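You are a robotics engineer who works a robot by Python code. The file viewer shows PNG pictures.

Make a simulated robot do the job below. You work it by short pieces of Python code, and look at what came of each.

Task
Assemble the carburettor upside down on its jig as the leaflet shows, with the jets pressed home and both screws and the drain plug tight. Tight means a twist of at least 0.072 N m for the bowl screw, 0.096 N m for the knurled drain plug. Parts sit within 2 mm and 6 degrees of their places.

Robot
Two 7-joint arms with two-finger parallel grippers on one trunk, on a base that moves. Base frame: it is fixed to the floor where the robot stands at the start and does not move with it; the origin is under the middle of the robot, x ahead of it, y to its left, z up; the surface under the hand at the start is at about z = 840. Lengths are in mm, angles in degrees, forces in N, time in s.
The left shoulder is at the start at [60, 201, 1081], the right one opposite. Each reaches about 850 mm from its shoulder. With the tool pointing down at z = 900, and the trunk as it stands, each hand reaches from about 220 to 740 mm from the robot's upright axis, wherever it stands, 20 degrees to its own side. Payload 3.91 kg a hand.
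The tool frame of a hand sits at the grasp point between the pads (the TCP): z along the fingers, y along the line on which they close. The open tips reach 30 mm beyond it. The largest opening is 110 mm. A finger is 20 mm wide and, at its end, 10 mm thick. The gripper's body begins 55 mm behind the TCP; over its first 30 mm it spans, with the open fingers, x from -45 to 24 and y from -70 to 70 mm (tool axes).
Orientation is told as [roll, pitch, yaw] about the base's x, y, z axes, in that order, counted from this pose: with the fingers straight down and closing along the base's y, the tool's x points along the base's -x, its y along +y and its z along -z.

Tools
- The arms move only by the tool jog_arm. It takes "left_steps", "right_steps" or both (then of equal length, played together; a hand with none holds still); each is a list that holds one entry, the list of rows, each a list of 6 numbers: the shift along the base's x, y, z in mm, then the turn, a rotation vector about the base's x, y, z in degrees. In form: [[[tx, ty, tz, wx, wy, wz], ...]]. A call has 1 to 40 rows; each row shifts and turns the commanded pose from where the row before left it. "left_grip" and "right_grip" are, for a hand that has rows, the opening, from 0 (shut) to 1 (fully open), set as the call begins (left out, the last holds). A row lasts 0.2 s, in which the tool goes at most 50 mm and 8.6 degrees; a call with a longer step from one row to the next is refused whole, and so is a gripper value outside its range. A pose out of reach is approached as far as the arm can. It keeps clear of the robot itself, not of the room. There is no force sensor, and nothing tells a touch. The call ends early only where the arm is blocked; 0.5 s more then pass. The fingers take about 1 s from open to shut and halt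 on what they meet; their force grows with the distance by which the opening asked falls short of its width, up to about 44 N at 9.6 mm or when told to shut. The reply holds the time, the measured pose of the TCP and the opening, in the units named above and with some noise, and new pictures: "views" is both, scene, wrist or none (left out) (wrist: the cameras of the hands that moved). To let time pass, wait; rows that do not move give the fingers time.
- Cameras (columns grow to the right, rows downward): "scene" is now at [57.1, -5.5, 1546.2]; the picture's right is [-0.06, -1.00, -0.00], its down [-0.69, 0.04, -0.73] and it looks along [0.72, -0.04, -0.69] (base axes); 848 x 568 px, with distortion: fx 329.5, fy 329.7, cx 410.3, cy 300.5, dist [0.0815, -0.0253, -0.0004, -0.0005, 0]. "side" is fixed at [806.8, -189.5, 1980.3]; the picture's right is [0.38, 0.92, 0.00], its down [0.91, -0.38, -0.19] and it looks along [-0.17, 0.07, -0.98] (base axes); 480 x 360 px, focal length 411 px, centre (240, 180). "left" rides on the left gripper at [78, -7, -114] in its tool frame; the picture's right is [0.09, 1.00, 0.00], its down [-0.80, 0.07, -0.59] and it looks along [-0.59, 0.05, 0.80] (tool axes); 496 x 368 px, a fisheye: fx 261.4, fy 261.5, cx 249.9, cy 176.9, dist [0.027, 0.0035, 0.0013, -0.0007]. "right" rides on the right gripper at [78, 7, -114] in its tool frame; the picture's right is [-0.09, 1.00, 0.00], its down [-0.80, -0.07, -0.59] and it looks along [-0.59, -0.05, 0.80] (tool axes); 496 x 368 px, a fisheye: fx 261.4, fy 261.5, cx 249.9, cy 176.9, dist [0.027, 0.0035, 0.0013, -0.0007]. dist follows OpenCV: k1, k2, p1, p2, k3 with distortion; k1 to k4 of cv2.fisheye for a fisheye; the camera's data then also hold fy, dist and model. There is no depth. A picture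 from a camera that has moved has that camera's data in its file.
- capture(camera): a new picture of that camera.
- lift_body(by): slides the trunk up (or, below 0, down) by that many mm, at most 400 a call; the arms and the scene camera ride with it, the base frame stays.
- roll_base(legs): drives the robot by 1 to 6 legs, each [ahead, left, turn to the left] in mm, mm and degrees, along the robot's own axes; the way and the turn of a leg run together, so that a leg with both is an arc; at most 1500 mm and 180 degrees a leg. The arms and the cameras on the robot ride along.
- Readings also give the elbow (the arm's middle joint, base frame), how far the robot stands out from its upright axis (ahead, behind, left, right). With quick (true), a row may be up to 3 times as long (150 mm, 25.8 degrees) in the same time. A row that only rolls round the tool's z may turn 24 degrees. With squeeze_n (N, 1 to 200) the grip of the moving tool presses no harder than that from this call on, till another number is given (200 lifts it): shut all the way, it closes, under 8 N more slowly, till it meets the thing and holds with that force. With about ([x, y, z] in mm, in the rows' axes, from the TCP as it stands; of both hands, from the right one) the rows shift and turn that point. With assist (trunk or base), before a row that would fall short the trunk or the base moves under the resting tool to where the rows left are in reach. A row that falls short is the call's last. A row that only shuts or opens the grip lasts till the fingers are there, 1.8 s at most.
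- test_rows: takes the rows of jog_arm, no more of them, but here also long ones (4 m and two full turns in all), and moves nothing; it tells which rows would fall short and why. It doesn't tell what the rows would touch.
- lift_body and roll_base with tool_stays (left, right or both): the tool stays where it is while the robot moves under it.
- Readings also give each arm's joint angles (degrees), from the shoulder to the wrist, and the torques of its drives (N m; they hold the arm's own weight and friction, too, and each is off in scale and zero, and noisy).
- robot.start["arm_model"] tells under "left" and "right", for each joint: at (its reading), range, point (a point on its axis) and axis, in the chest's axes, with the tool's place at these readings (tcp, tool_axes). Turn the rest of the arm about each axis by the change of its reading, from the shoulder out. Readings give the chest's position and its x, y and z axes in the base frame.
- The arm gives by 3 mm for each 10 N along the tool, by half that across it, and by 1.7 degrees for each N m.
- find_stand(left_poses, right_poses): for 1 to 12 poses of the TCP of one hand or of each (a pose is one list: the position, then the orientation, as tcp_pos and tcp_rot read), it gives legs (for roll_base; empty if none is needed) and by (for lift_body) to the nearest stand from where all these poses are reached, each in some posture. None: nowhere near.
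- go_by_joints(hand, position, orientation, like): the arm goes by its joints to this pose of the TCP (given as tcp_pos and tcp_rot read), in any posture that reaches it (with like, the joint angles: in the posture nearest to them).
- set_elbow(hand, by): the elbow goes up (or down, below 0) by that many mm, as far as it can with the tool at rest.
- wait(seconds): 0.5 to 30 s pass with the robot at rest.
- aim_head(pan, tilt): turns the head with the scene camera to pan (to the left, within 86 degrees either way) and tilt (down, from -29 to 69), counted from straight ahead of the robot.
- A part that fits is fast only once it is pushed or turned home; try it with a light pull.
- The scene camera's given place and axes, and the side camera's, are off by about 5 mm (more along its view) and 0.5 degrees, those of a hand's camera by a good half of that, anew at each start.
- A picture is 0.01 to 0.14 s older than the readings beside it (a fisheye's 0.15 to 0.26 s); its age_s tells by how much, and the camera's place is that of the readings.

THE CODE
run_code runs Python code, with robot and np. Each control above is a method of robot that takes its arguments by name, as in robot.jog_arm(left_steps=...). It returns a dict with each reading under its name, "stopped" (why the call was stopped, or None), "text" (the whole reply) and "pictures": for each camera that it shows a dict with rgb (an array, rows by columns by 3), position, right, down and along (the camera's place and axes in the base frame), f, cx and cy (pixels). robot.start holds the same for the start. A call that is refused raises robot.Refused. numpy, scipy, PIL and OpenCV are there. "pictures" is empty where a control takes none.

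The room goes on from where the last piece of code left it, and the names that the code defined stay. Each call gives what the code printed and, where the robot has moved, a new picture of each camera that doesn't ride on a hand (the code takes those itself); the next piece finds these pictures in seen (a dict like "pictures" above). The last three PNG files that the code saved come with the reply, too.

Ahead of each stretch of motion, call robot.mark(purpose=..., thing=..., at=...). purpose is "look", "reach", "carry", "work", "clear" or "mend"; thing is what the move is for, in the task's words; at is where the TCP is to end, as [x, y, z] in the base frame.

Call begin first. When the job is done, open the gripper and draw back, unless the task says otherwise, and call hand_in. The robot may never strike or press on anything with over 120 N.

Request:
begin()

```text
The code runs in /workdir/runs/start0.
t: 0.0
left_tcp_pos: [416.3, 157.0, 1130.7]
left_tcp_rot: [0.0, 0.0, -0.1]
left_gripper_width: 110.2
left_joint angles: [-23.3, 14.4, -4.1, 95.0, -18.3, 78.2, 24.3]
left_joint torques: [-3.61, -7.04, 2.48, -6.02, 0.05, 0.01, -0.09]
left_elbow: [138.6, 282.7, 1399.5]
right_tcp_pos: [390.6, -213.9, 1162.5]
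right_tcp_rot: [0.1, 0.1, -0.1]
right_gripper_width: 110.0
right_joint angles: [-1.5, 6.0, 14.5, 95.7, -20.9, 84.5, 19.2]
right_joint torques: [-2.82, -7.1, 2.88, -6.53, 0.03, 0.01, 0.0]
right_elbow: [94.6, -318.0, 1398.2]
trunk travel left (down, up): [-525.0, 65.0]
robot x, y, heading: [1.0, 5.2, -0.0]
stands out: [467.0, 287.0, 352.0, 387.0]
chest position: [1.8, 0.7, 1081.6]
chest axes: [[1.0, 0.0, -0.0014], [0.0, 1.0, 0.0002], [0.0014, -0.0002, 1.0]]
head pan, tilt: [-3.5, 43.4]
at 0 s; pictures: scene, side
```

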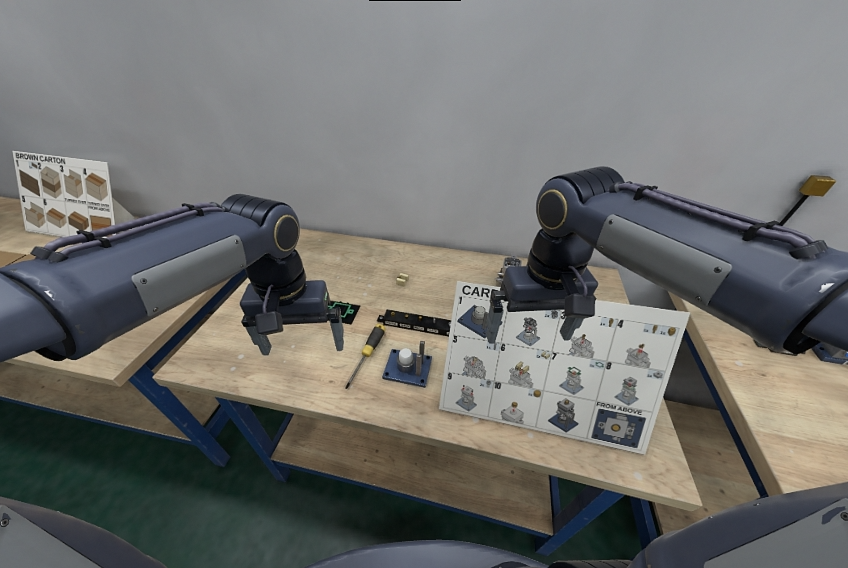

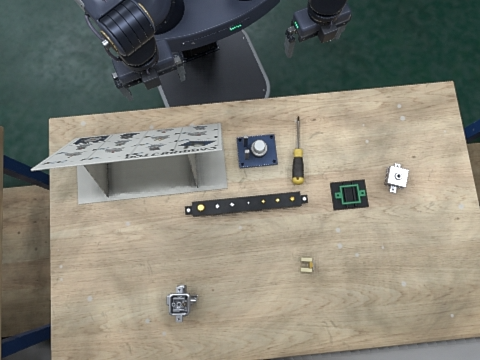

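```python
from PIL import Image
import cv2, json
print(robot.start.keys())
print(robot.start['arm_model'])
P={}
for c in ['scene','side','left','right']:
    r=robot.capture(camera=c)
    p=r['pictures'][c]; P[c]=p
    print(c,{k:v for k,v in p.items() if k!='rgb'})
    Image.fromarray(p['rgb']).save(f'{c}0.png')
def crop(img,box,s,name):
    im=Image.fromarray(img).crop(box)
    im=im.resize((int(im.width*s),int(im.height*s)),Image.LANCZOS); im.save(name)
crop(P['scene']['rgb'],(430,270,700,470),5,'a.png')
crop(P['left']['rgb'],(0,0,496,368),2,'b.png')
crop(P['right']['rgb'],(0,0,496,368),2,'c.png')
```

```text
dict_keys(['stopped', 'text', 't', 'left_tcp_pos', 'left_tcp_rot', 'left_gripper_width', 'left_joint angles', 'left_joint torques', 'left_elbow', 'right_tcp_pos', 'right_tcp_rot', 'right_gripper_width', 'right_joint angles', 'right_joint torques', 'right_elbow', 'trunk travel left (down, up)', 'robot x, y, heading', 'stands out', 'chest position', 'chest axes', 'head pan, tilt', 'pictures', 'arm_model'])
{'left': {'at': [-23.32, 14.35, -4.07, 94.96, -18.28, 78.16, 24.27], 'range': [[-129.0, 129.0], [-84.0, 118.0], [-147.0, 147.0], [2.0, 152.0], [-164.0, 164.0], [-115.0, 115.0], [-172.0, 172.0]], 'point': [[58.7, 146.4, -150.9], [58.5, 201.6, 0.3], [81.4, 225.9, 96.0], [135.0, 282.8, 319.3], [224.1, 242.6, 299.0], [413.5, 157.3, 255.9], [413.6, 157.3, 185.9]], 'axis': [[-0.0013, 0.3431, 0.9393], [0.3963, 0.8626, -0.3145], [-0.2263, -0.2402, -0.944], [0.3321, 0.892, -0.3066], [-0.8927, 0.4022, 0.2033], [0.4109, 0.9117, 0.0006], [-0.002, 0.0002, 1.0]], 'slides': [False, False, False, False, False, False, False], 'tcp': [413.9, 157.2, 50.9], 'tool_axes': [[-1.0, -0.0001, -0.002], [-0.0001, 1.0, -0.0002], [0.002, -0.0002, -1.0]]}, 'right': {'at': [-1.48, 6.03, 14.54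, 95.71, -20.85, 84.55, 19.21], 'range': [[-129.0, 129.0], [-84.0, 118.0], [-147.0, 147.0], [2.0, 152.0], [-164.0, 164.0], [-115.0, 115.0], [-172.0, 172.0]], 'point': [[58.7, -146.1, -150.9], [58.5, -201.2, 0.3], [69.0, -235.5, 95.2], [93.5, -315.6, 316.5], [187.5, -283.0, 307.2], [387.0, -213.8, 287.6], [387.2, -213.8, 217.6]], 'axis': [[0.0013, 0.3428, -0.9394], [-0.0263, 0.9391, 0.3426], [0.1037, -0.3383, 0.9353], [-0.2751, 0.8939, 0.3538], [0.9408, 0.3262, -0.0926], [-0.3276, 0.9448, -0.0006], [0.0025, 0.0002, -1.0]], 'slides': [False, False, False, False, False, False, False], 'tcp': [387.5, -213.8, 82.6], 'tool_axes': [[-1.0, 0.0014, -0.0025], [0.0014, 1.0, 0.0002], [0.0025, 0.0002, -1.0]]}}
scene {'position': array([  57.1,   -5.5, 1546.2]), 'right': array([-6.190e-02, -9.981e-01, -1.000e-04]), 'down': array([-0.6869,  0.0426, -0.7255]), 'along': array([ 0.7241, -0.0448, -0.6882]), 'f': 329.5, 'cx': 410.3, 'cy': 300.5, 'fy': 329.7, 'dist': array([ 0.0815, -0.0253, -0.0004, -0.0005,  0.    ]), 'model': 'radial', 'age_s': 0.036}
side {'position': array([ 806.8, -189.5, 1980.3]), 'right': array([0.3845, 0.9231, 0.    ]), 'down': array([ 0.9069, -0.3778, -0.1868]), 'along': array([-0.1724,  0.0718, -0.9824]), 'f': 410.8, 'cx': 240.0, 'cy': 180.0, 'age_s': 0.098}
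left {'position': array([ 339. ,  150.1, 1244.2]), 'right': array([-8.800e-02,  9.961e-01,  2.000e-04]), 'down': array([0.8018, 0.0707, 0.5934]), 'along': array([ 0.5911,  0.0523, -0.8049]), 'f': 261.4, 'cx': 249.9, 'cy': 176.9, 'fy': 261.5, 'dist': array([ 0.027 ,  0.0035,  0.0013, -0.0007]), 'model': 'fisheye', 'age_s': 0.24}
right {'position': array([ 314.5, -208.3, 1274.5]), 'right': array([0.0892, 0.996 , 0.0021]), 'down': array([ 0.8018, -0.0731,  0.5932]), 'along': array([ 0.5909, -0.0513, -0.805 ]), 'f': 261.4, 'cx': 249.9, 'cy': 176.9, 'fy': 261.5, 'dist': array([ 0.027 ,  0.0035,  0.0013, -0.0007]), 'model': 'fisheye', 'age_s': 0.236}
at 0 s; pictures: a.png, b.png, c.png
```

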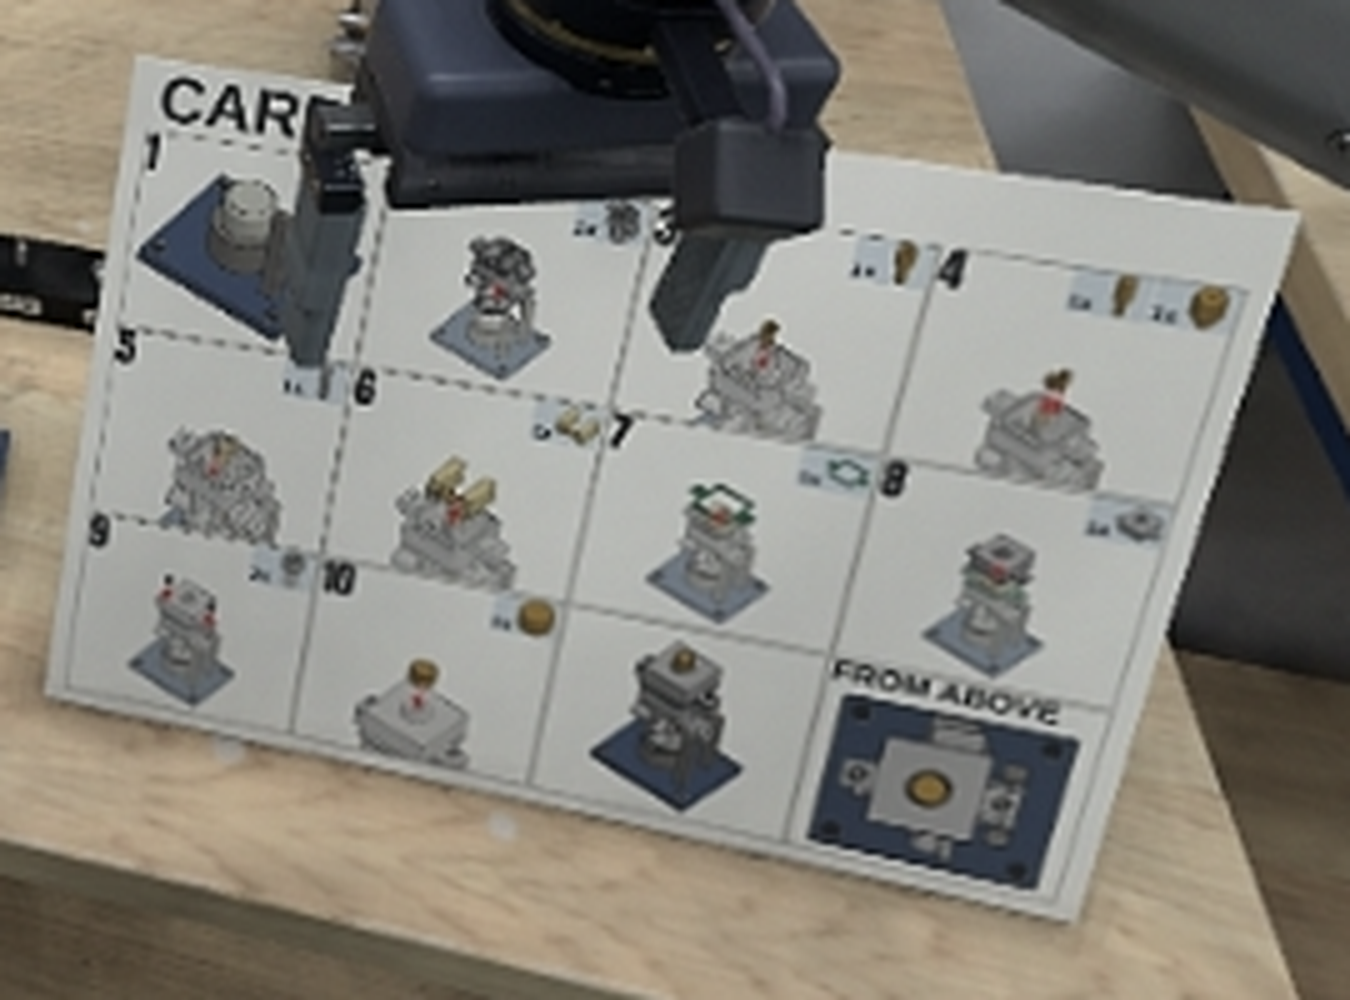

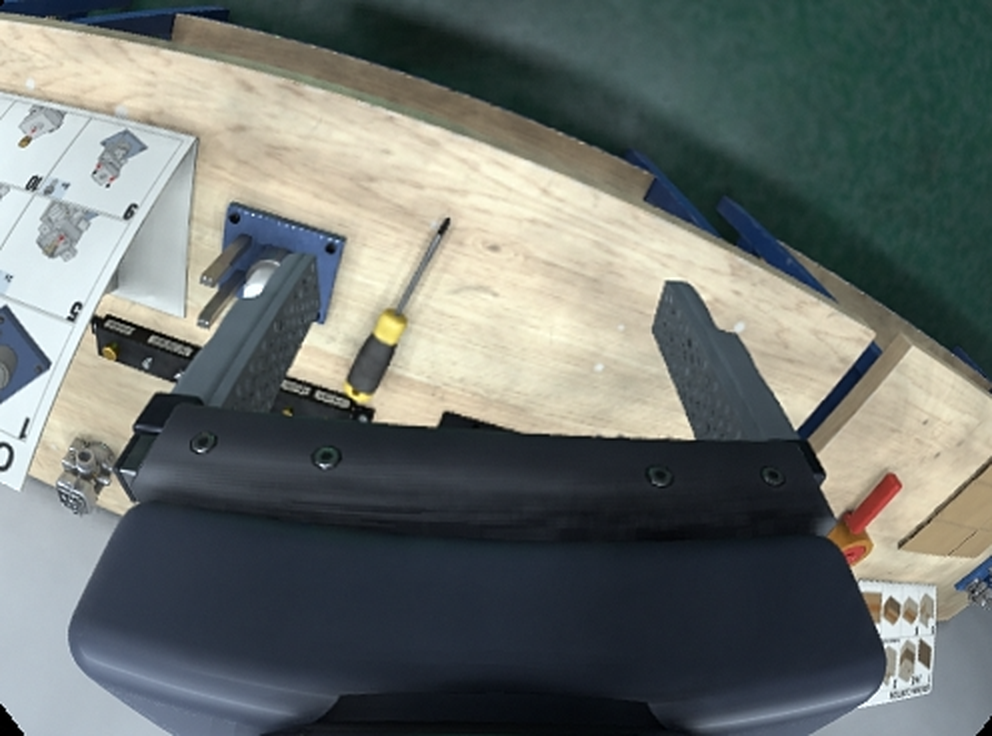

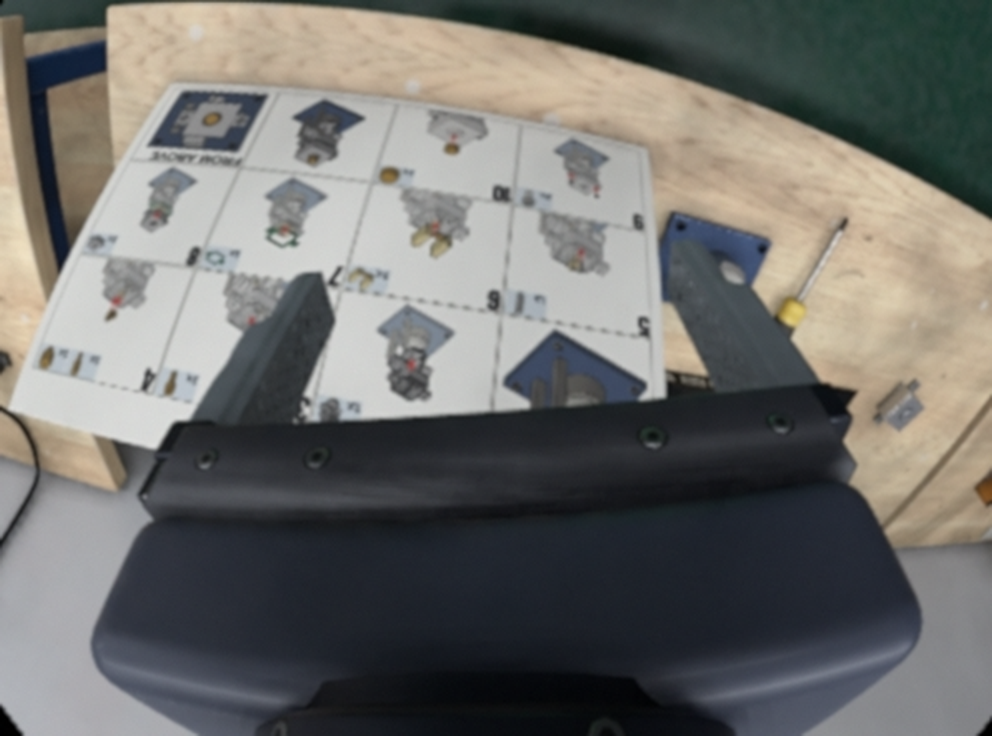

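```python
def cap(c,n=1):
    ims=[];
    for i in range(n):
        p=robot.capture(camera=c)['pictures'][c]; ims.append(p['rgb'].astype(np.float32))
    p=dict(p); p['rgb']=np.clip(np.mean(ims,0)+0.5,0,255).astype(np.uint8); return p
S=cap('side',8); C=cap('scene',8)
crop(S['rgb'],(160,100,420,330),5,'a.png')
crop(C['rgb'],(310,250,470,400),7,'b.png')
L=cap('left',8)
crop(L['rgb'],(0,80,240,270),5,'c.png')
```

```text
at 0 s; pictures: a.png, b.png, c.png
```

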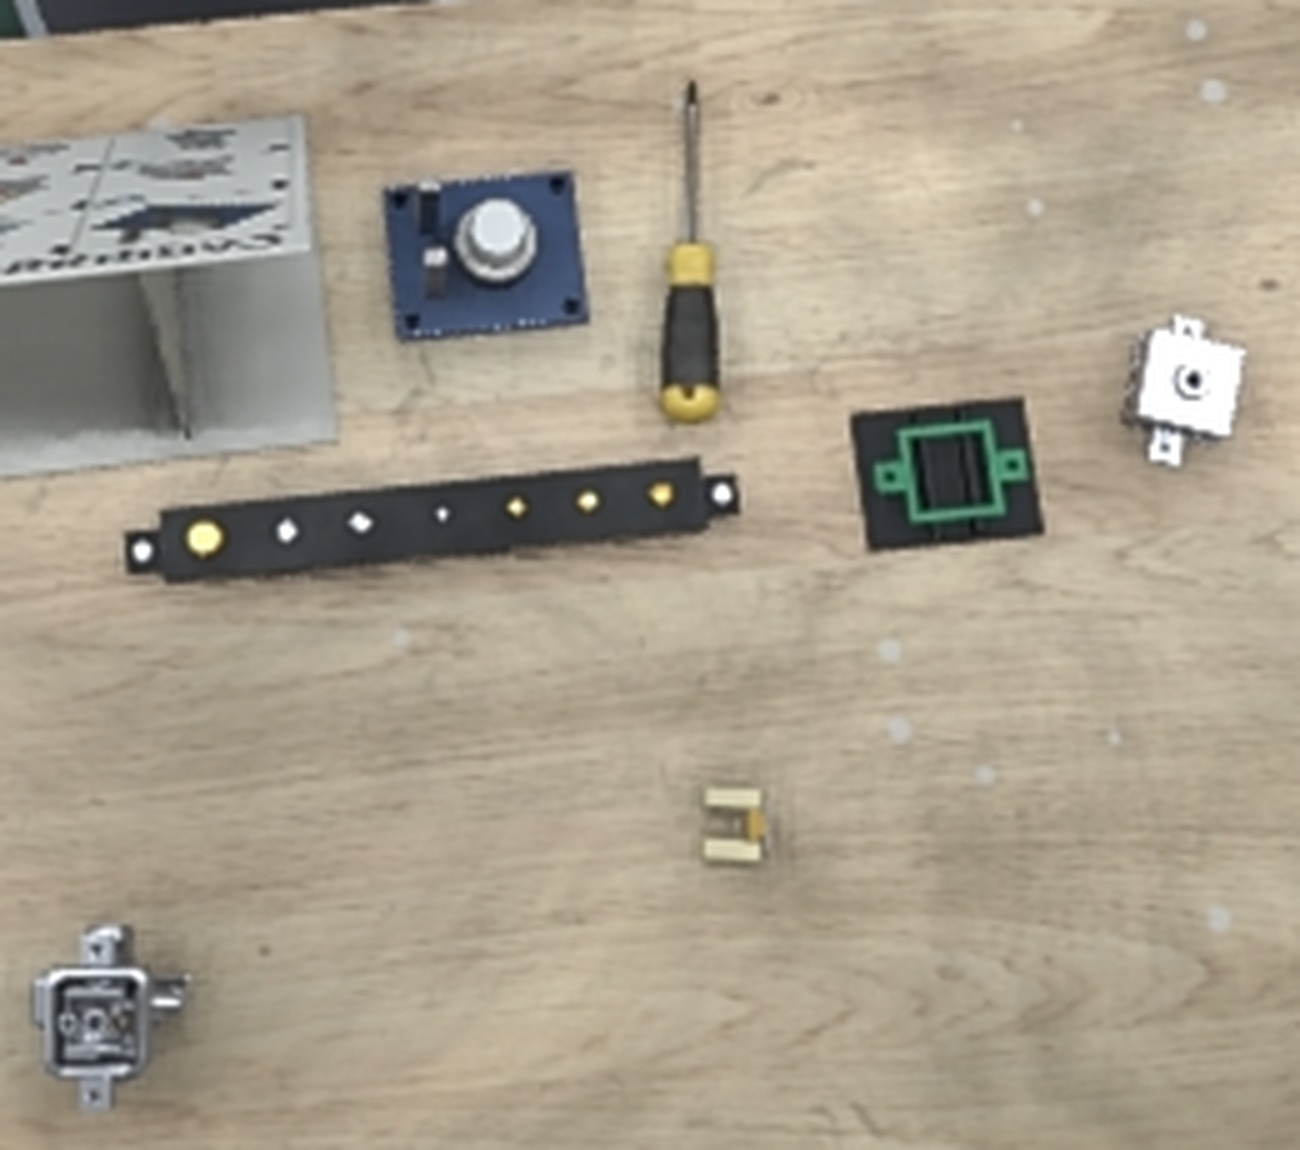

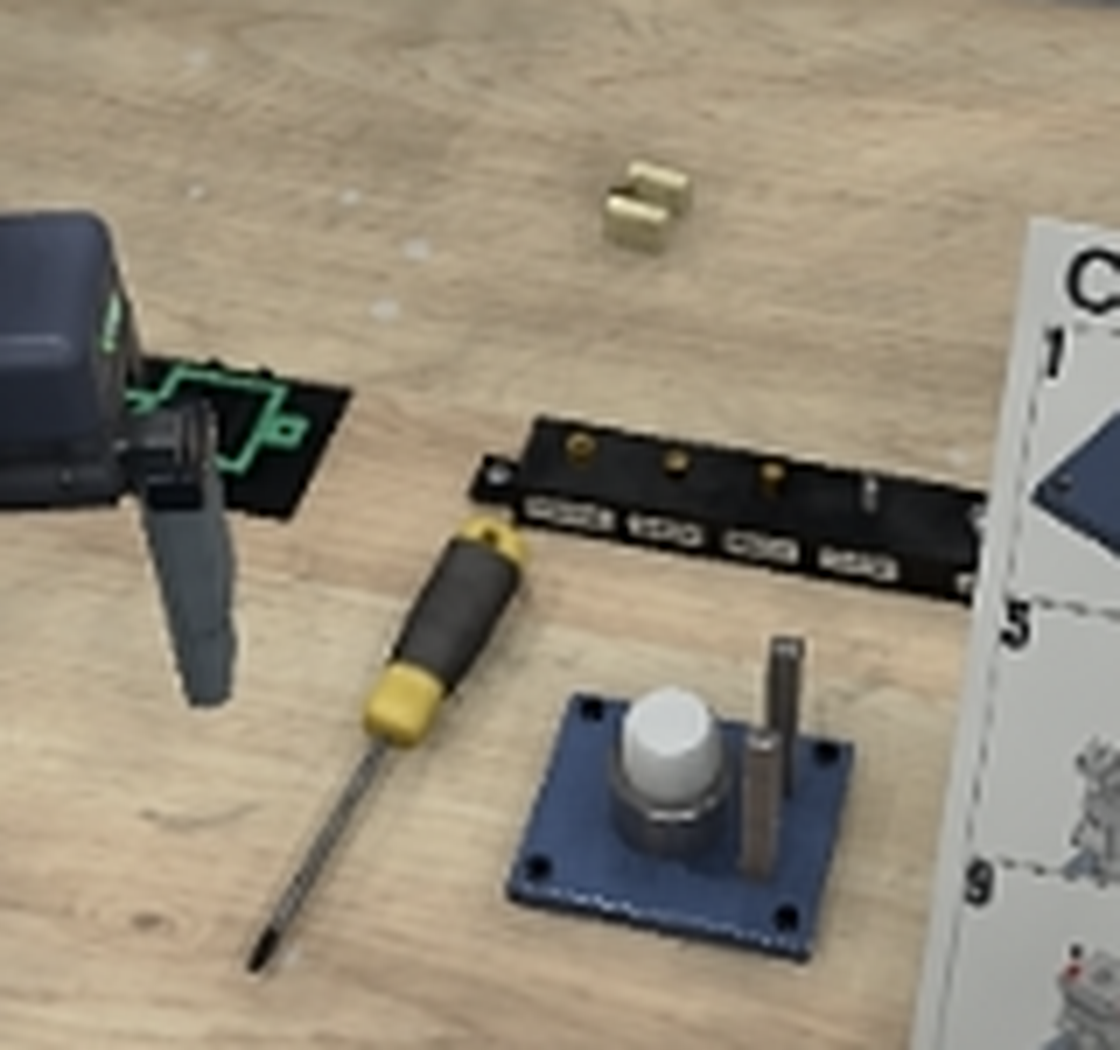

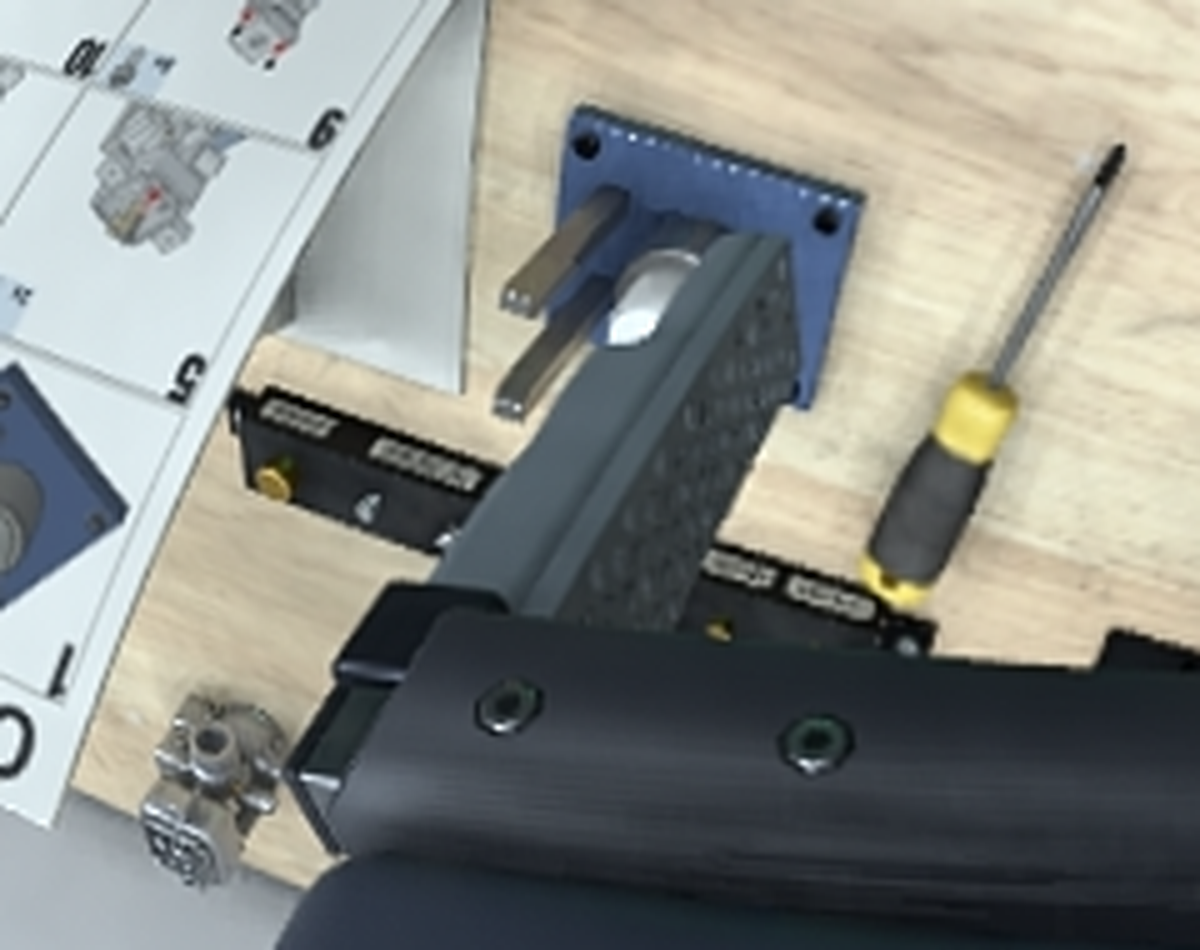

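```python
from scipy.spatial.transform import Rotation as Rot
np.set_printoptions(precision=2,suppress=True,linewidth=150)
def Kof(p): return np.array([[p['f'],0,p['cx']],[0,p.get('fy',p['f']),p['cy']],[0,0,1.]])
def Rof(p): return np.array([p['right'],p['down'],p['along']])
def ray(p,uv):
    uv=np.array(uv,float).reshape(-1,1,2)
    m=p.get('model')
    if m=='fisheye': n=cv2.fisheye.undistortPoints(uv,Kof(p),np.array(p['dist'],float))
    elif m=='radial': n=cv2.undistortPointsIter(uv,Kof(p),np.array(p['dist'],float),None,None,(3,100,1e-9))
    else: n=(uv-[p['cx'],p['cy']])/p['f']
    n=n.reshape(-1,2); d=np.c_[n,np.ones(len(n))]@Rof(p)
    d/=np.linalg.norm(d,axis=1)[:,None]
    return d
def proj(p,X):
    X=np.array(X,float).reshape(-1,3); c=(X-p['position'])@Rof(p).T
    m=p.get('model')
    if m=='fisheye':
        r=np.hypot(c[:,0],c[:,1]); th=np.arctan2(r,c[:,2]); k=p['dist']
        td=th*(1+k[0]*th**2+k[1]*th**4+k[2]*th**6+k[3]*th**8)
        s=td/np.maximum(r,1e-9)
        return np.c_[p['cx']+p['f']*s*c[:,0],p['cy']+p['fy']*s*c[:,1]]
    d=np.array(p['dist'],float) if m=='radial' else np.zeros(5)
    return cv2.projectPoints(c,np.zeros(3),np.zeros(3),Kof(p),d)[0].reshape(-1,2)
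def onz(p,uv,z):
    d=ray(p,uv); t=(z-p['position'][2])/d[:,2]
    o=p['position']+d*t[:,None]
    return o[0] if len(o)==1 else o
def tri(obs):
    A=np.zeros((3,3));b=np.zeros(3)
    for p,uv in obs:
        d=ray(p,uv)[0]; M=np.eye(3)-np.outer(d,d); A+=M; b+=M@p['position']
    X=np.linalg.solve(A,b)
    return X,[np.round(proj(p,X)[0]-uv,2) for p,uv in obs]
def unc(box,s): return lambda u,v: np.array([box[0]+(u+0.5)/s-0.5,box[1]+(v+0.5)/s-0.5])
fs=unc((160,100),5); fc=unc((310,250),7); fl=unc((0,80),5)
items={'sd tip':[(S,fs(691,82)),(C,fc(252,970)),(L,fl(1122,145))],
'bolt a':[(S,fs(558,185)),(C,fc(537,866)),(L,fl(826,220))],
'bolt b':[(S,fs(401,199)),(C,fc(787,914)),(L,fl(587,145))],
'bolt c':[(S,fs(572,306)),(C,fc(592,709))],
'bolt d':[(S,fs(412,322)),(C,fc(827,751))],
'post near':[(S,fs(430,188)),(C,fc(762,740)),(L,fl(518,298))],
'post far':[(S,fs(435,257)),(C,fc(787,647)),(L,fl(511,406))],
'peg top':[(S,fs(497,226)),(C,fc(672,716))],
'j1':[(S,fs(661,493)),(C,fc(580,442))],
'j2':[(S,fs(588,500)),(C,fc(677,459))],
'j3':[(S,fs(516,507)),(C,fc(772,470))],
'needle':[(S,fs(443,514)),(C,fc(872,482))],
'screw2':[(S,fs(287,530)),(L,fl(367,510))],
'plug':[(S,fs(205,537)),(L,fl(273,484))],
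'rackbolt':[(S,fs(722,494)),(C,fc(497,475)),(L,fl(905,642))],
'float':[(S,fs(733,850)),(C,fc(660,180))],
'gasket ear':[(S,fs(889,476)),(C,fc(285,430))],
'body top':[(S,fs(95,1022)),(L,fl(180,850))],
'spot':[(S,fs(890,651)),(C,fc(385,310))],
'spot2':[(S,fs(898,731)),(C,fc(416,249))],
}
for k,v in items.items(): print(k,*tri(v))
print('bowl',onz(S,fs(1192,380),865))
print('leaflet', onz(S,[(221,124),(227,190),(78,203),(76,160)],840))
print(tri([(S,(222,149)),(C,(457,281))]), tri([(S,(31,169)),(C,(690,312))]), tri([(S,(221,124)),(C,(439,409))]))
print('table',onz(S,[(49,118),(454,81),(52,358)],840))
```

```text
sd tip [498.21 121.66 846.46] [array([ 0.42, -0.11]), array([0.3 , 0.17]), array([-0.32,  0.05])]
bolt a [527.39  23.8  855.07] [array([ 0.24, -0.1 ]), array([0.34, 0.19]), array([0.03, 0.26])]
bolt b [501.41 -61.77 856.16] [array([0.37, 0.01]), array([0.19, 0.35]), array([-0.37,  0.27])]
bolt c [595.45   2.9  855.05] [array([ 0.25, -0.05]), array([0.26, 0.04])]
bolt d [569.77 -83.35 856.27] [array([ 0.44, -0.07]), array([0.48, 0.08])]
post near [520.92 -53.86 928.98] [array([ 0.15, -0.14]), array([0.36, 0.28]), array([0.18, 0.53])]
post far [558.12 -65.43 930.99] [array([0.58, 0.01]), array([0.37, 0.19]), array([-0.37, -0.02])]
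peg top [549.22 -25.54 908.19] [array([ 0.37, -0.08]), array([0.41, 0.07])]
j1 [713.74   3.11 876.86] [array([ 0.57, -0.14]), array([0.55, 0.09])]
j2 [702.   -35.31 876.71] [array([ 0.45, -0.1 ]), array([0.43, 0.07])]
j3 [690.88 -72.93 879.47] [array([ 0.53, -0.1 ]), array([0.51, 0.08])]
needle [ 679.51 -111.31  882.11] [array([ 0.43, -0.06]), array([0.42, 0.06])]
screw2 [ 654.58 -192.6   874.25] [array([0.33, 0.15]), array([-0.38, -0.25])]
plug [ 641.37 -235.31  879.56] [array([0.09, 0.06]), array([-0.1 , -0.06])]
rackbolt [724.32  38.03 848.89] [array([ 0.14, -0.2 ]), array([0.67, 0.05]), array([0.62, 0.25])]
float [902.75 -37.25 858.07] [array([ 0.25, -0.04]), array([0.2 , 0.03])]
gasket ear [751.56 127.42 853.53] [array([ 0.43, -0.14]), array([0.41, 0.08])]
body top [ 851.45 -370.31  934.92] [array([0.27, 0.13]), array([-0.22, -0.13])]
spot [839.73  90.31 839.55] [array([ 0.46, -0.13]), array([0.4 , 0.08])]
spot2 [881.1   76.67 839.46] [array([ 0.77, -0.22]), array([0.65, 0.13])]
bowl [767.86 300.67 865.  ]
leaflet [[ 432.86  -93.45  840.  ]
 [ 619.06 -150.92  840.  ]
 [ 492.97 -549.42  840.  ]
 [ 373.25 -515.58  840.  ]]
(array([ 573.93, -134.91, 1104.82]), [array([ 0.22, -0.02]), array([0.23, 0.03])]) (array([ 457.38, -534.44, 1107.58]), [array([0.68, 0.17]), array([ 1.04, -0.01])]) (array([433.54, -94.14, 842.44]), [array([-0.17,  0.04]), array([-0.22, -0.03])])
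table [[ 223.57 -548.45  840.  ]
 [ 574.87  593.57  840.  ]
 [ 854.62 -741.08  840.  ]]
at 0 s; pictures: none, as the robot has not moved
```

```python
crop(S['rgb'],(60,0,380,140),4,'a.png')
crop(C['rgb'],(130,340,730,568),2.2,'b.png')
R_=cap('right',8)
im=Image.fromarray(R_['rgb']).rotate(180).crop((150,140,496,340)); im.resize((im.width*4,im.height*4),Image.LANCZOS).save('c.png')
u=np.array([0.29,0.957,0]); v=np.array([0.957,-0.29,0])
for z in (0,100,200,300): 
    X=onz(S,[(268,92),(243,31),(163,100)],z); print(z,X, X@v)
for pose in ([851,-370,920,0,0,-20],[851,-370,920,0,-20,-20],[851,-370,920,0,-35,-20],[903,-37,860,0,0,0]):
    for h in ('left','right'):
        try:
            r=robot.find_stand(**{h+'_poses':[pose]}); print(h,pose,r['text'])
        except Exception as e: print(e)
```

```text
0 [[  91.36  263.66    0.  ]
 [-272.57  277.23    0.  ]
 [ -74.65 -247.38    0.  ]] [  10.97 -341.25    0.3 ]
100 [[ 127.48  240.78  100.  ]
 [-218.06  253.67  100.  ]
 [ -30.14 -244.46  100.  ]] [  52.18 -282.25   42.05]
200 [[ 163.61  217.89  200.  ]
 [-163.56  230.1   200.  ]
 [  14.37 -241.54  200.  ]] [  93.39 -223.25   83.8 ]
300 [[ 199.74  195.01  300.  ]
 [-109.05  206.53  300.  ]
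 [  58.89 -238.61  300.  ]] [ 134.6  -164.26  125.55]
left [851, -370, 920, 0, 0, -20] legs: None
by: None
right [851, -370, 920, 0, 0, -20] legs: None
by: None
left [851, -370, 920, 0, -20, -20] legs: [[75.0, 0.0, 0.0], [0.0, 0.0, -90.0]]
by: 0.0
right [851, -370, 920, 0, -20, -20] legs: [[75.0, 0.0, 0.0], [0.0, 0.0, 60.0]]
by: 0.0
left [851, -370, 920, 0, -35, -20] legs: [[75.0, 0.0, 0.0], [0.0, 0.0, -90.0]]
by: 0.0
right [851, -370, 920, 0, -35, -20] legs: [[75.0, 0.0, 0.0], [0.0, 0.0, 60.0]]
by: 0.0
left [903, -37, 860, 0, 0, 0] legs: [[150.0, 75.0, 0.0], [0.0, 0.0, -60.0]]
by: -200.0
right [903, -37, 860, 0, 0, 0] legs: [[150.0, 75.0, 0.0], [0.0, 0.0, 60.0]]
by: -200.0
at 0 s; pictures: scene, side, a.png, b.png, c.png
```

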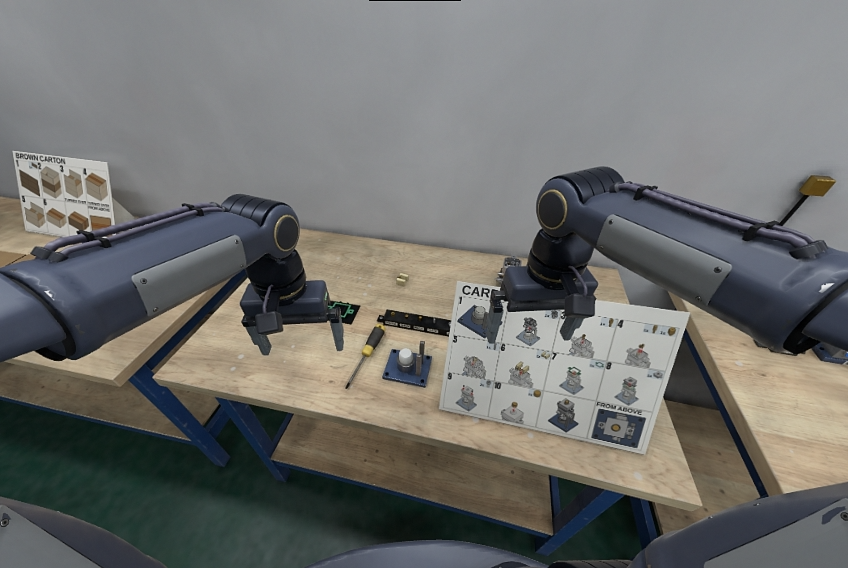

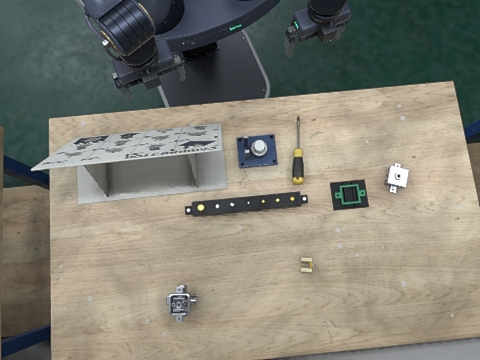

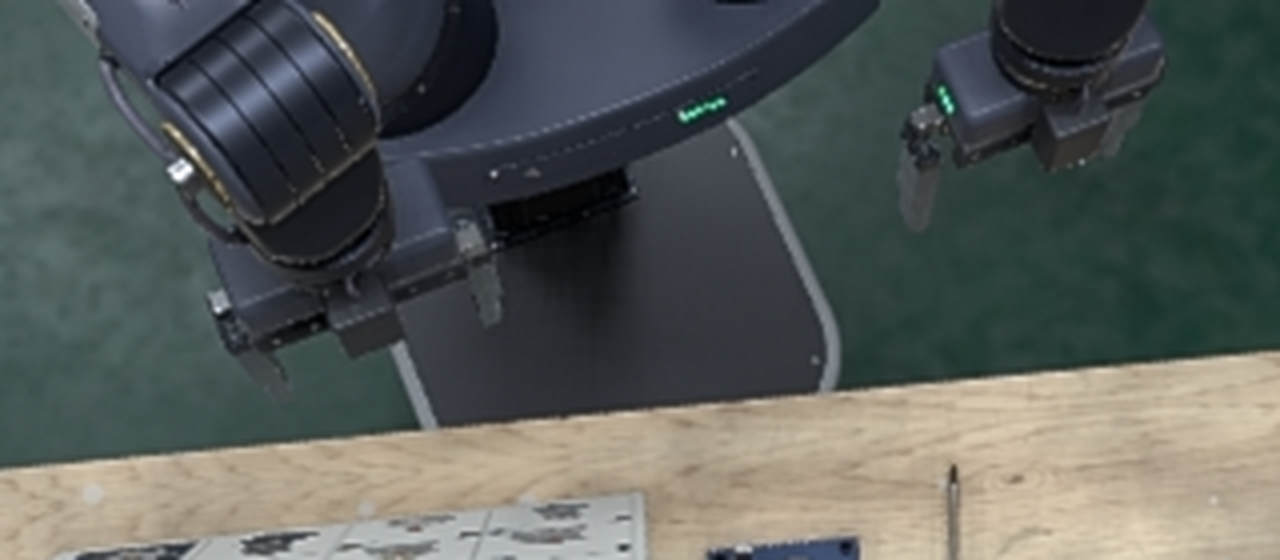

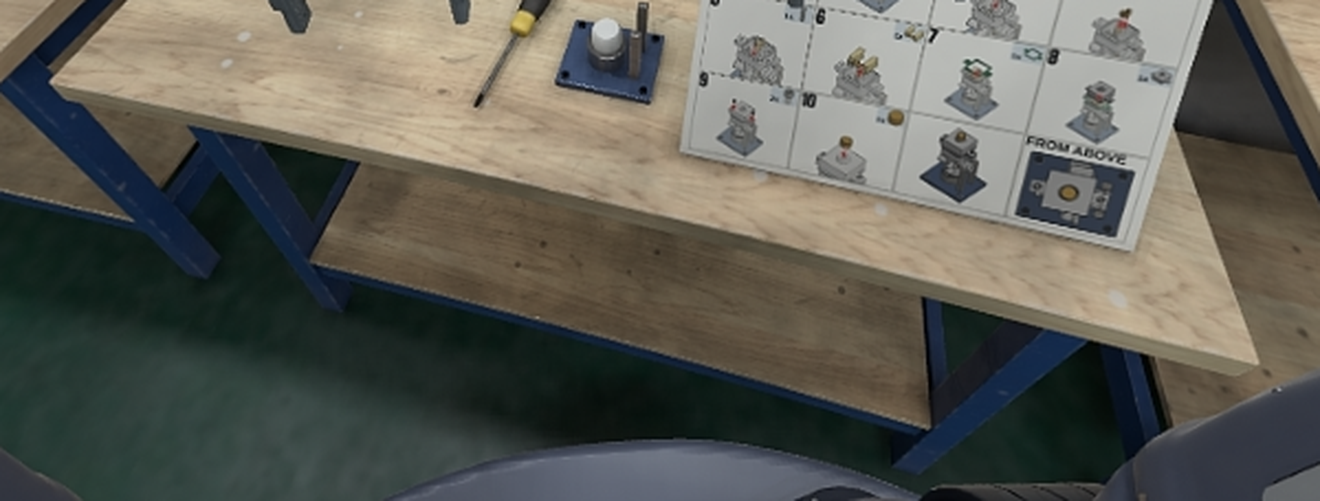

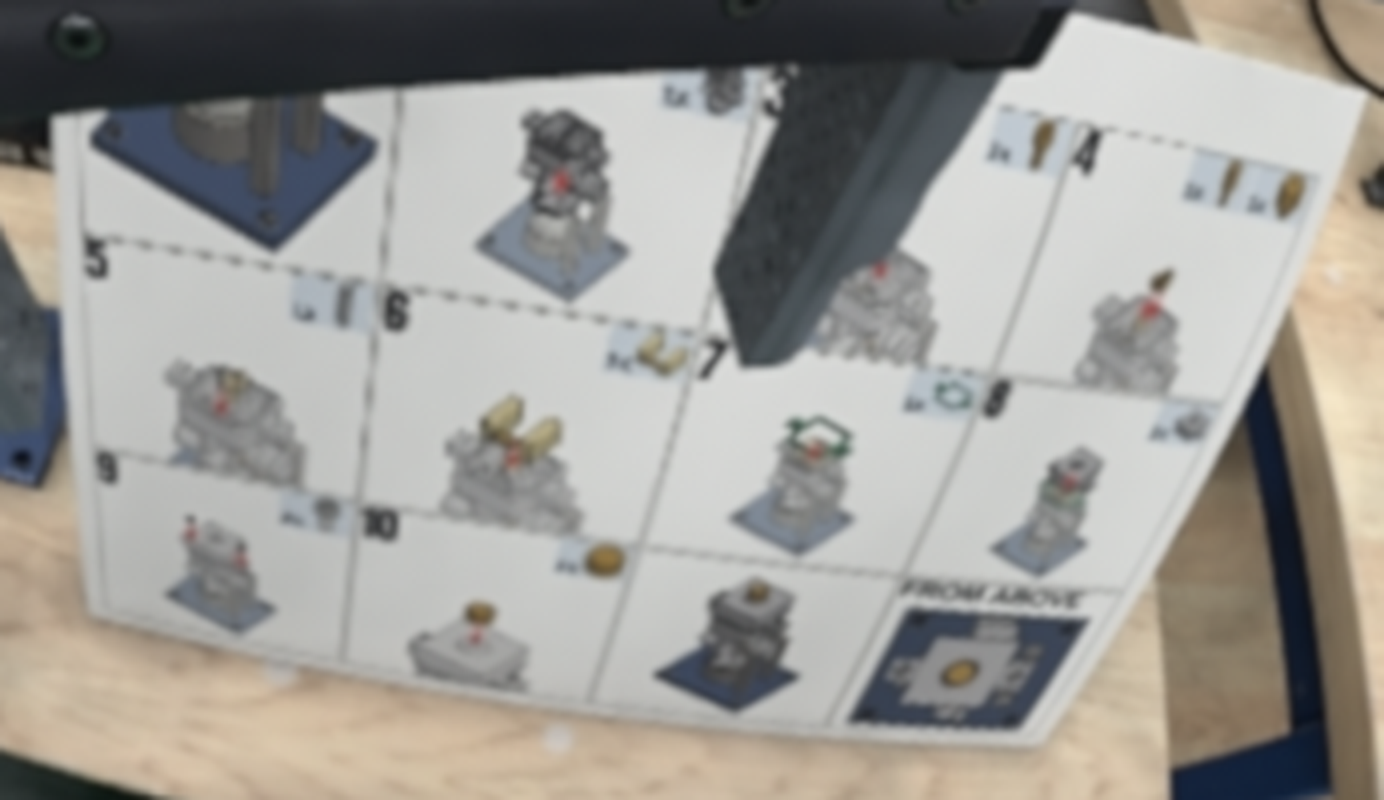

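```python
f2=unc((130,340),2.2)
for nm,pt,zs in [('leg1 foot',f2(340,312),[0]),('leg2 foot',f2(915,474),[0]),('shelf left',f2(312,264),[150,200,250]),('shelf right',f2(928,428),[150,200,250]),('chest',f2(680,440),[850,900,950,1000])]:
    for z in zs:
        X=onz(C,pt,z); print(nm,X,'u,v',X@u,X@v)
f3=unc((60,0),4)
for z in (800,850,900,950,1000):
    print(onz(S,[f3(700,95),f3(700,135),f3(870,10),f3(430,160)],z))
r=robot.test_rows(left_steps=[[[0,0,0,0,0,0]]]); print(r['text'])
```

```text
leg1 foot [604.61 495.56   0.  ] u,v 649.5929829430519 434.9019947924561
leg2 foot [ 298.37 -518.25    0.  ] u,v -409.4366196846347 435.8318021231241
shelf left [635.86 515.38 150.  ] u,v 677.614255538814 459.06181534486825
shelf left [615.14 496.72 200.  ] u,v 653.7523892038041 444.6361558639605
shelf left [594.41 478.07 250.  ] u,v 629.8905228687943 430.2104963830526
shelf right [ 329.03 -509.83  150.  ] u,v -392.4874504266716 462.72930633413614
shelf right [ 319.29 -491.77  200.  ] u,v -378.0273820114492 448.1723085424825
shelf right [ 309.55 -473.71  250.  ] u,v -363.5673135962267 433.6153107508288
chest [194.67 -62.88 850.  ] u,v -3.7174566078400346 204.53664477858308
chest [184.79 -58.76 900.  ] u,v -2.639249439796366 193.88618910646426
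chest [174.91 -54.64 950.  ] u,v -1.5610422717526902 183.23573343434538
chest [ 165.03  -50.51 1000.  ] u,v -0.4828351037090215 172.58527776222653
[[ 129.07   74.45  800.  ]
 [ 160.89   61.28  800.  ]
 [ 112.46  227.9   800.  ]
 [  99.43 -141.77  800.  ]]
[[ 157.78   63.27  850.  ]
 [ 188.25   50.66  850.  ]
 [ 141.88  210.22  850.  ]
 [ 129.4  -143.8   850.  ]]
[[ 186.49   52.09  900.  ]
 [ 215.61   40.04  900.  ]
 [ 171.29  192.53  900.  ]
 [ 159.37 -145.82  900.  ]]
[[ 215.2    40.9   950.  ]
 [ 242.97   29.41  950.  ]
 [ 200.7   174.85  950.  ]
 [ 189.33 -147.84  950.  ]]
[[ 243.91   29.72 1000.  ]
 [ 270.34   18.79 1000.  ]
 [ 230.12  157.17 1000.  ]
 [ 219.3  -149.86 1000.  ]]
every row is in reach
at 0 s; pictures: scene, side
```

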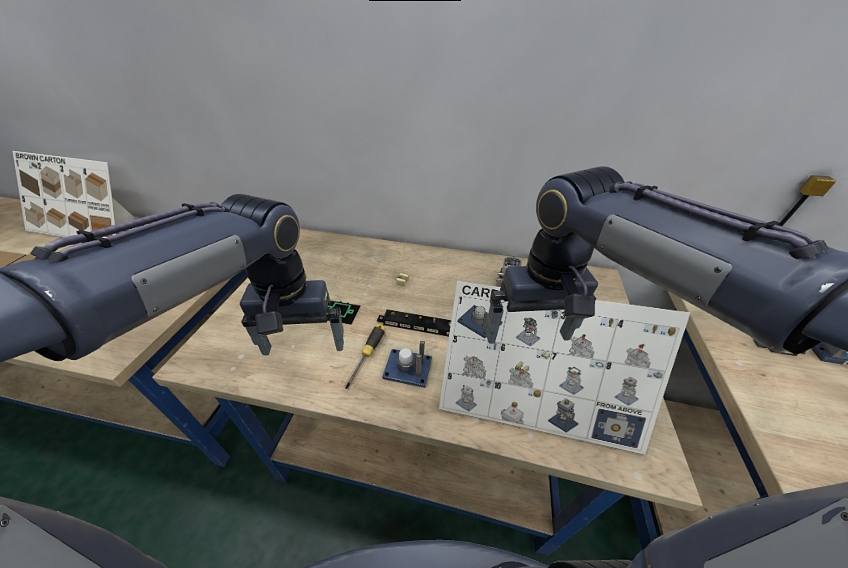

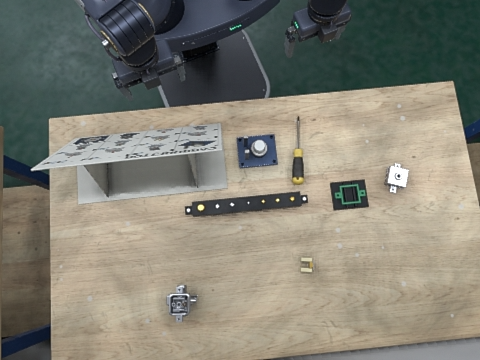

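```python
import time
def capf(c,n=8):
    ims=[];ps=[]
    for i in range(n):
        p=robot.capture(camera=c)['pictures'][c]; ims.append(p['rgb'].astype(np.float32)); ps.append(p)
    p=dict(p); p['f32']=np.mean(ims,0); p['rgb']=np.clip(p['f32']+0.5,0,255).astype(np.uint8)
    for k in ('position','right','down','along'): p[k]=np.mean([q[k] for q in ps],0)
    p['sd']=float(np.std(ims,0).mean())
    return p
t0=time.time(); R_=capf('right',30); C=capf('scene',20); L=capf('left',20); S=capf('side',20); print(time.time()-t0,R_['sd'],C['sd'],L['sd'],S['sd'])
def wiener(img,sig,k):
    pad=20; im=cv2.copyMakeBorder(img,pad,pad,pad,pad,cv2.BORDER_REFLECT)
    h,w=im.shape[:2]; fy=np.fft.fftfreq(h)[:,None]; fx=np.fft.fftfreq(w)[None]
    H=np.exp(-2*np.pi**2*sig**2*(fx**2+fy**2)); G=H/(H*H+k)*(1+k)
    o=np.stack([np.real(np.fft.ifft2(np.fft.fft2(im[...,c])*G)) for c in range(3)],-1)
    return o[pad:-pad,pad:-pad].astype(np.float32)
def rect(p,O,ex,ey,w,h,s,img=None):
    # picture of a plane: O top-left, ex right, ey down (mm), s px/mm
    a,b=np.meshgrid((np.arange(int(w*s))+.5)/s,(np.arange(int(h*s))+.5)/s)
    X=np.array(O)+a[...,None]*np.array(ex)+b[...,None]*np.array(ey)
    uv=proj(p,X.reshape(-1,3)).reshape(*a.shape,2).astype(np.float32)
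    src=p.get('f32',p['rgb']) if img is None else img
    return np.clip(cv2.remap(src,uv[...,0],uv[...,1],cv2.INTER_LANCZOS4),0,255).astype(np.uint8)
TL=np.array([573.9,-134.9,1105]);TR=np.array([457.4,-534.4,1107]);BL=np.array([433.5,-94.1,842])
ex=(TR-TL)/np.linalg.norm(TR-TL); ey=(BL-TL)/np.linalg.norm(BL-TL)
Image.fromarray(rect(R_,TL-5*ex,ex,ey,430,310,3.5,wiener(R_['f32'],1.1,0.003))).save('a.png')
Image.fromarray(rect(C,TL-5*ex,ex,ey,430,310,3.5,wiener(C['f32'],0.5,0.01))).save('b.png')
```

```text
44.68111968040466 5.8160529136657715 0.7362201809883118 6.748751640319824 0.7699458599090576
at 0 s; pictures: a.png, b.png
```

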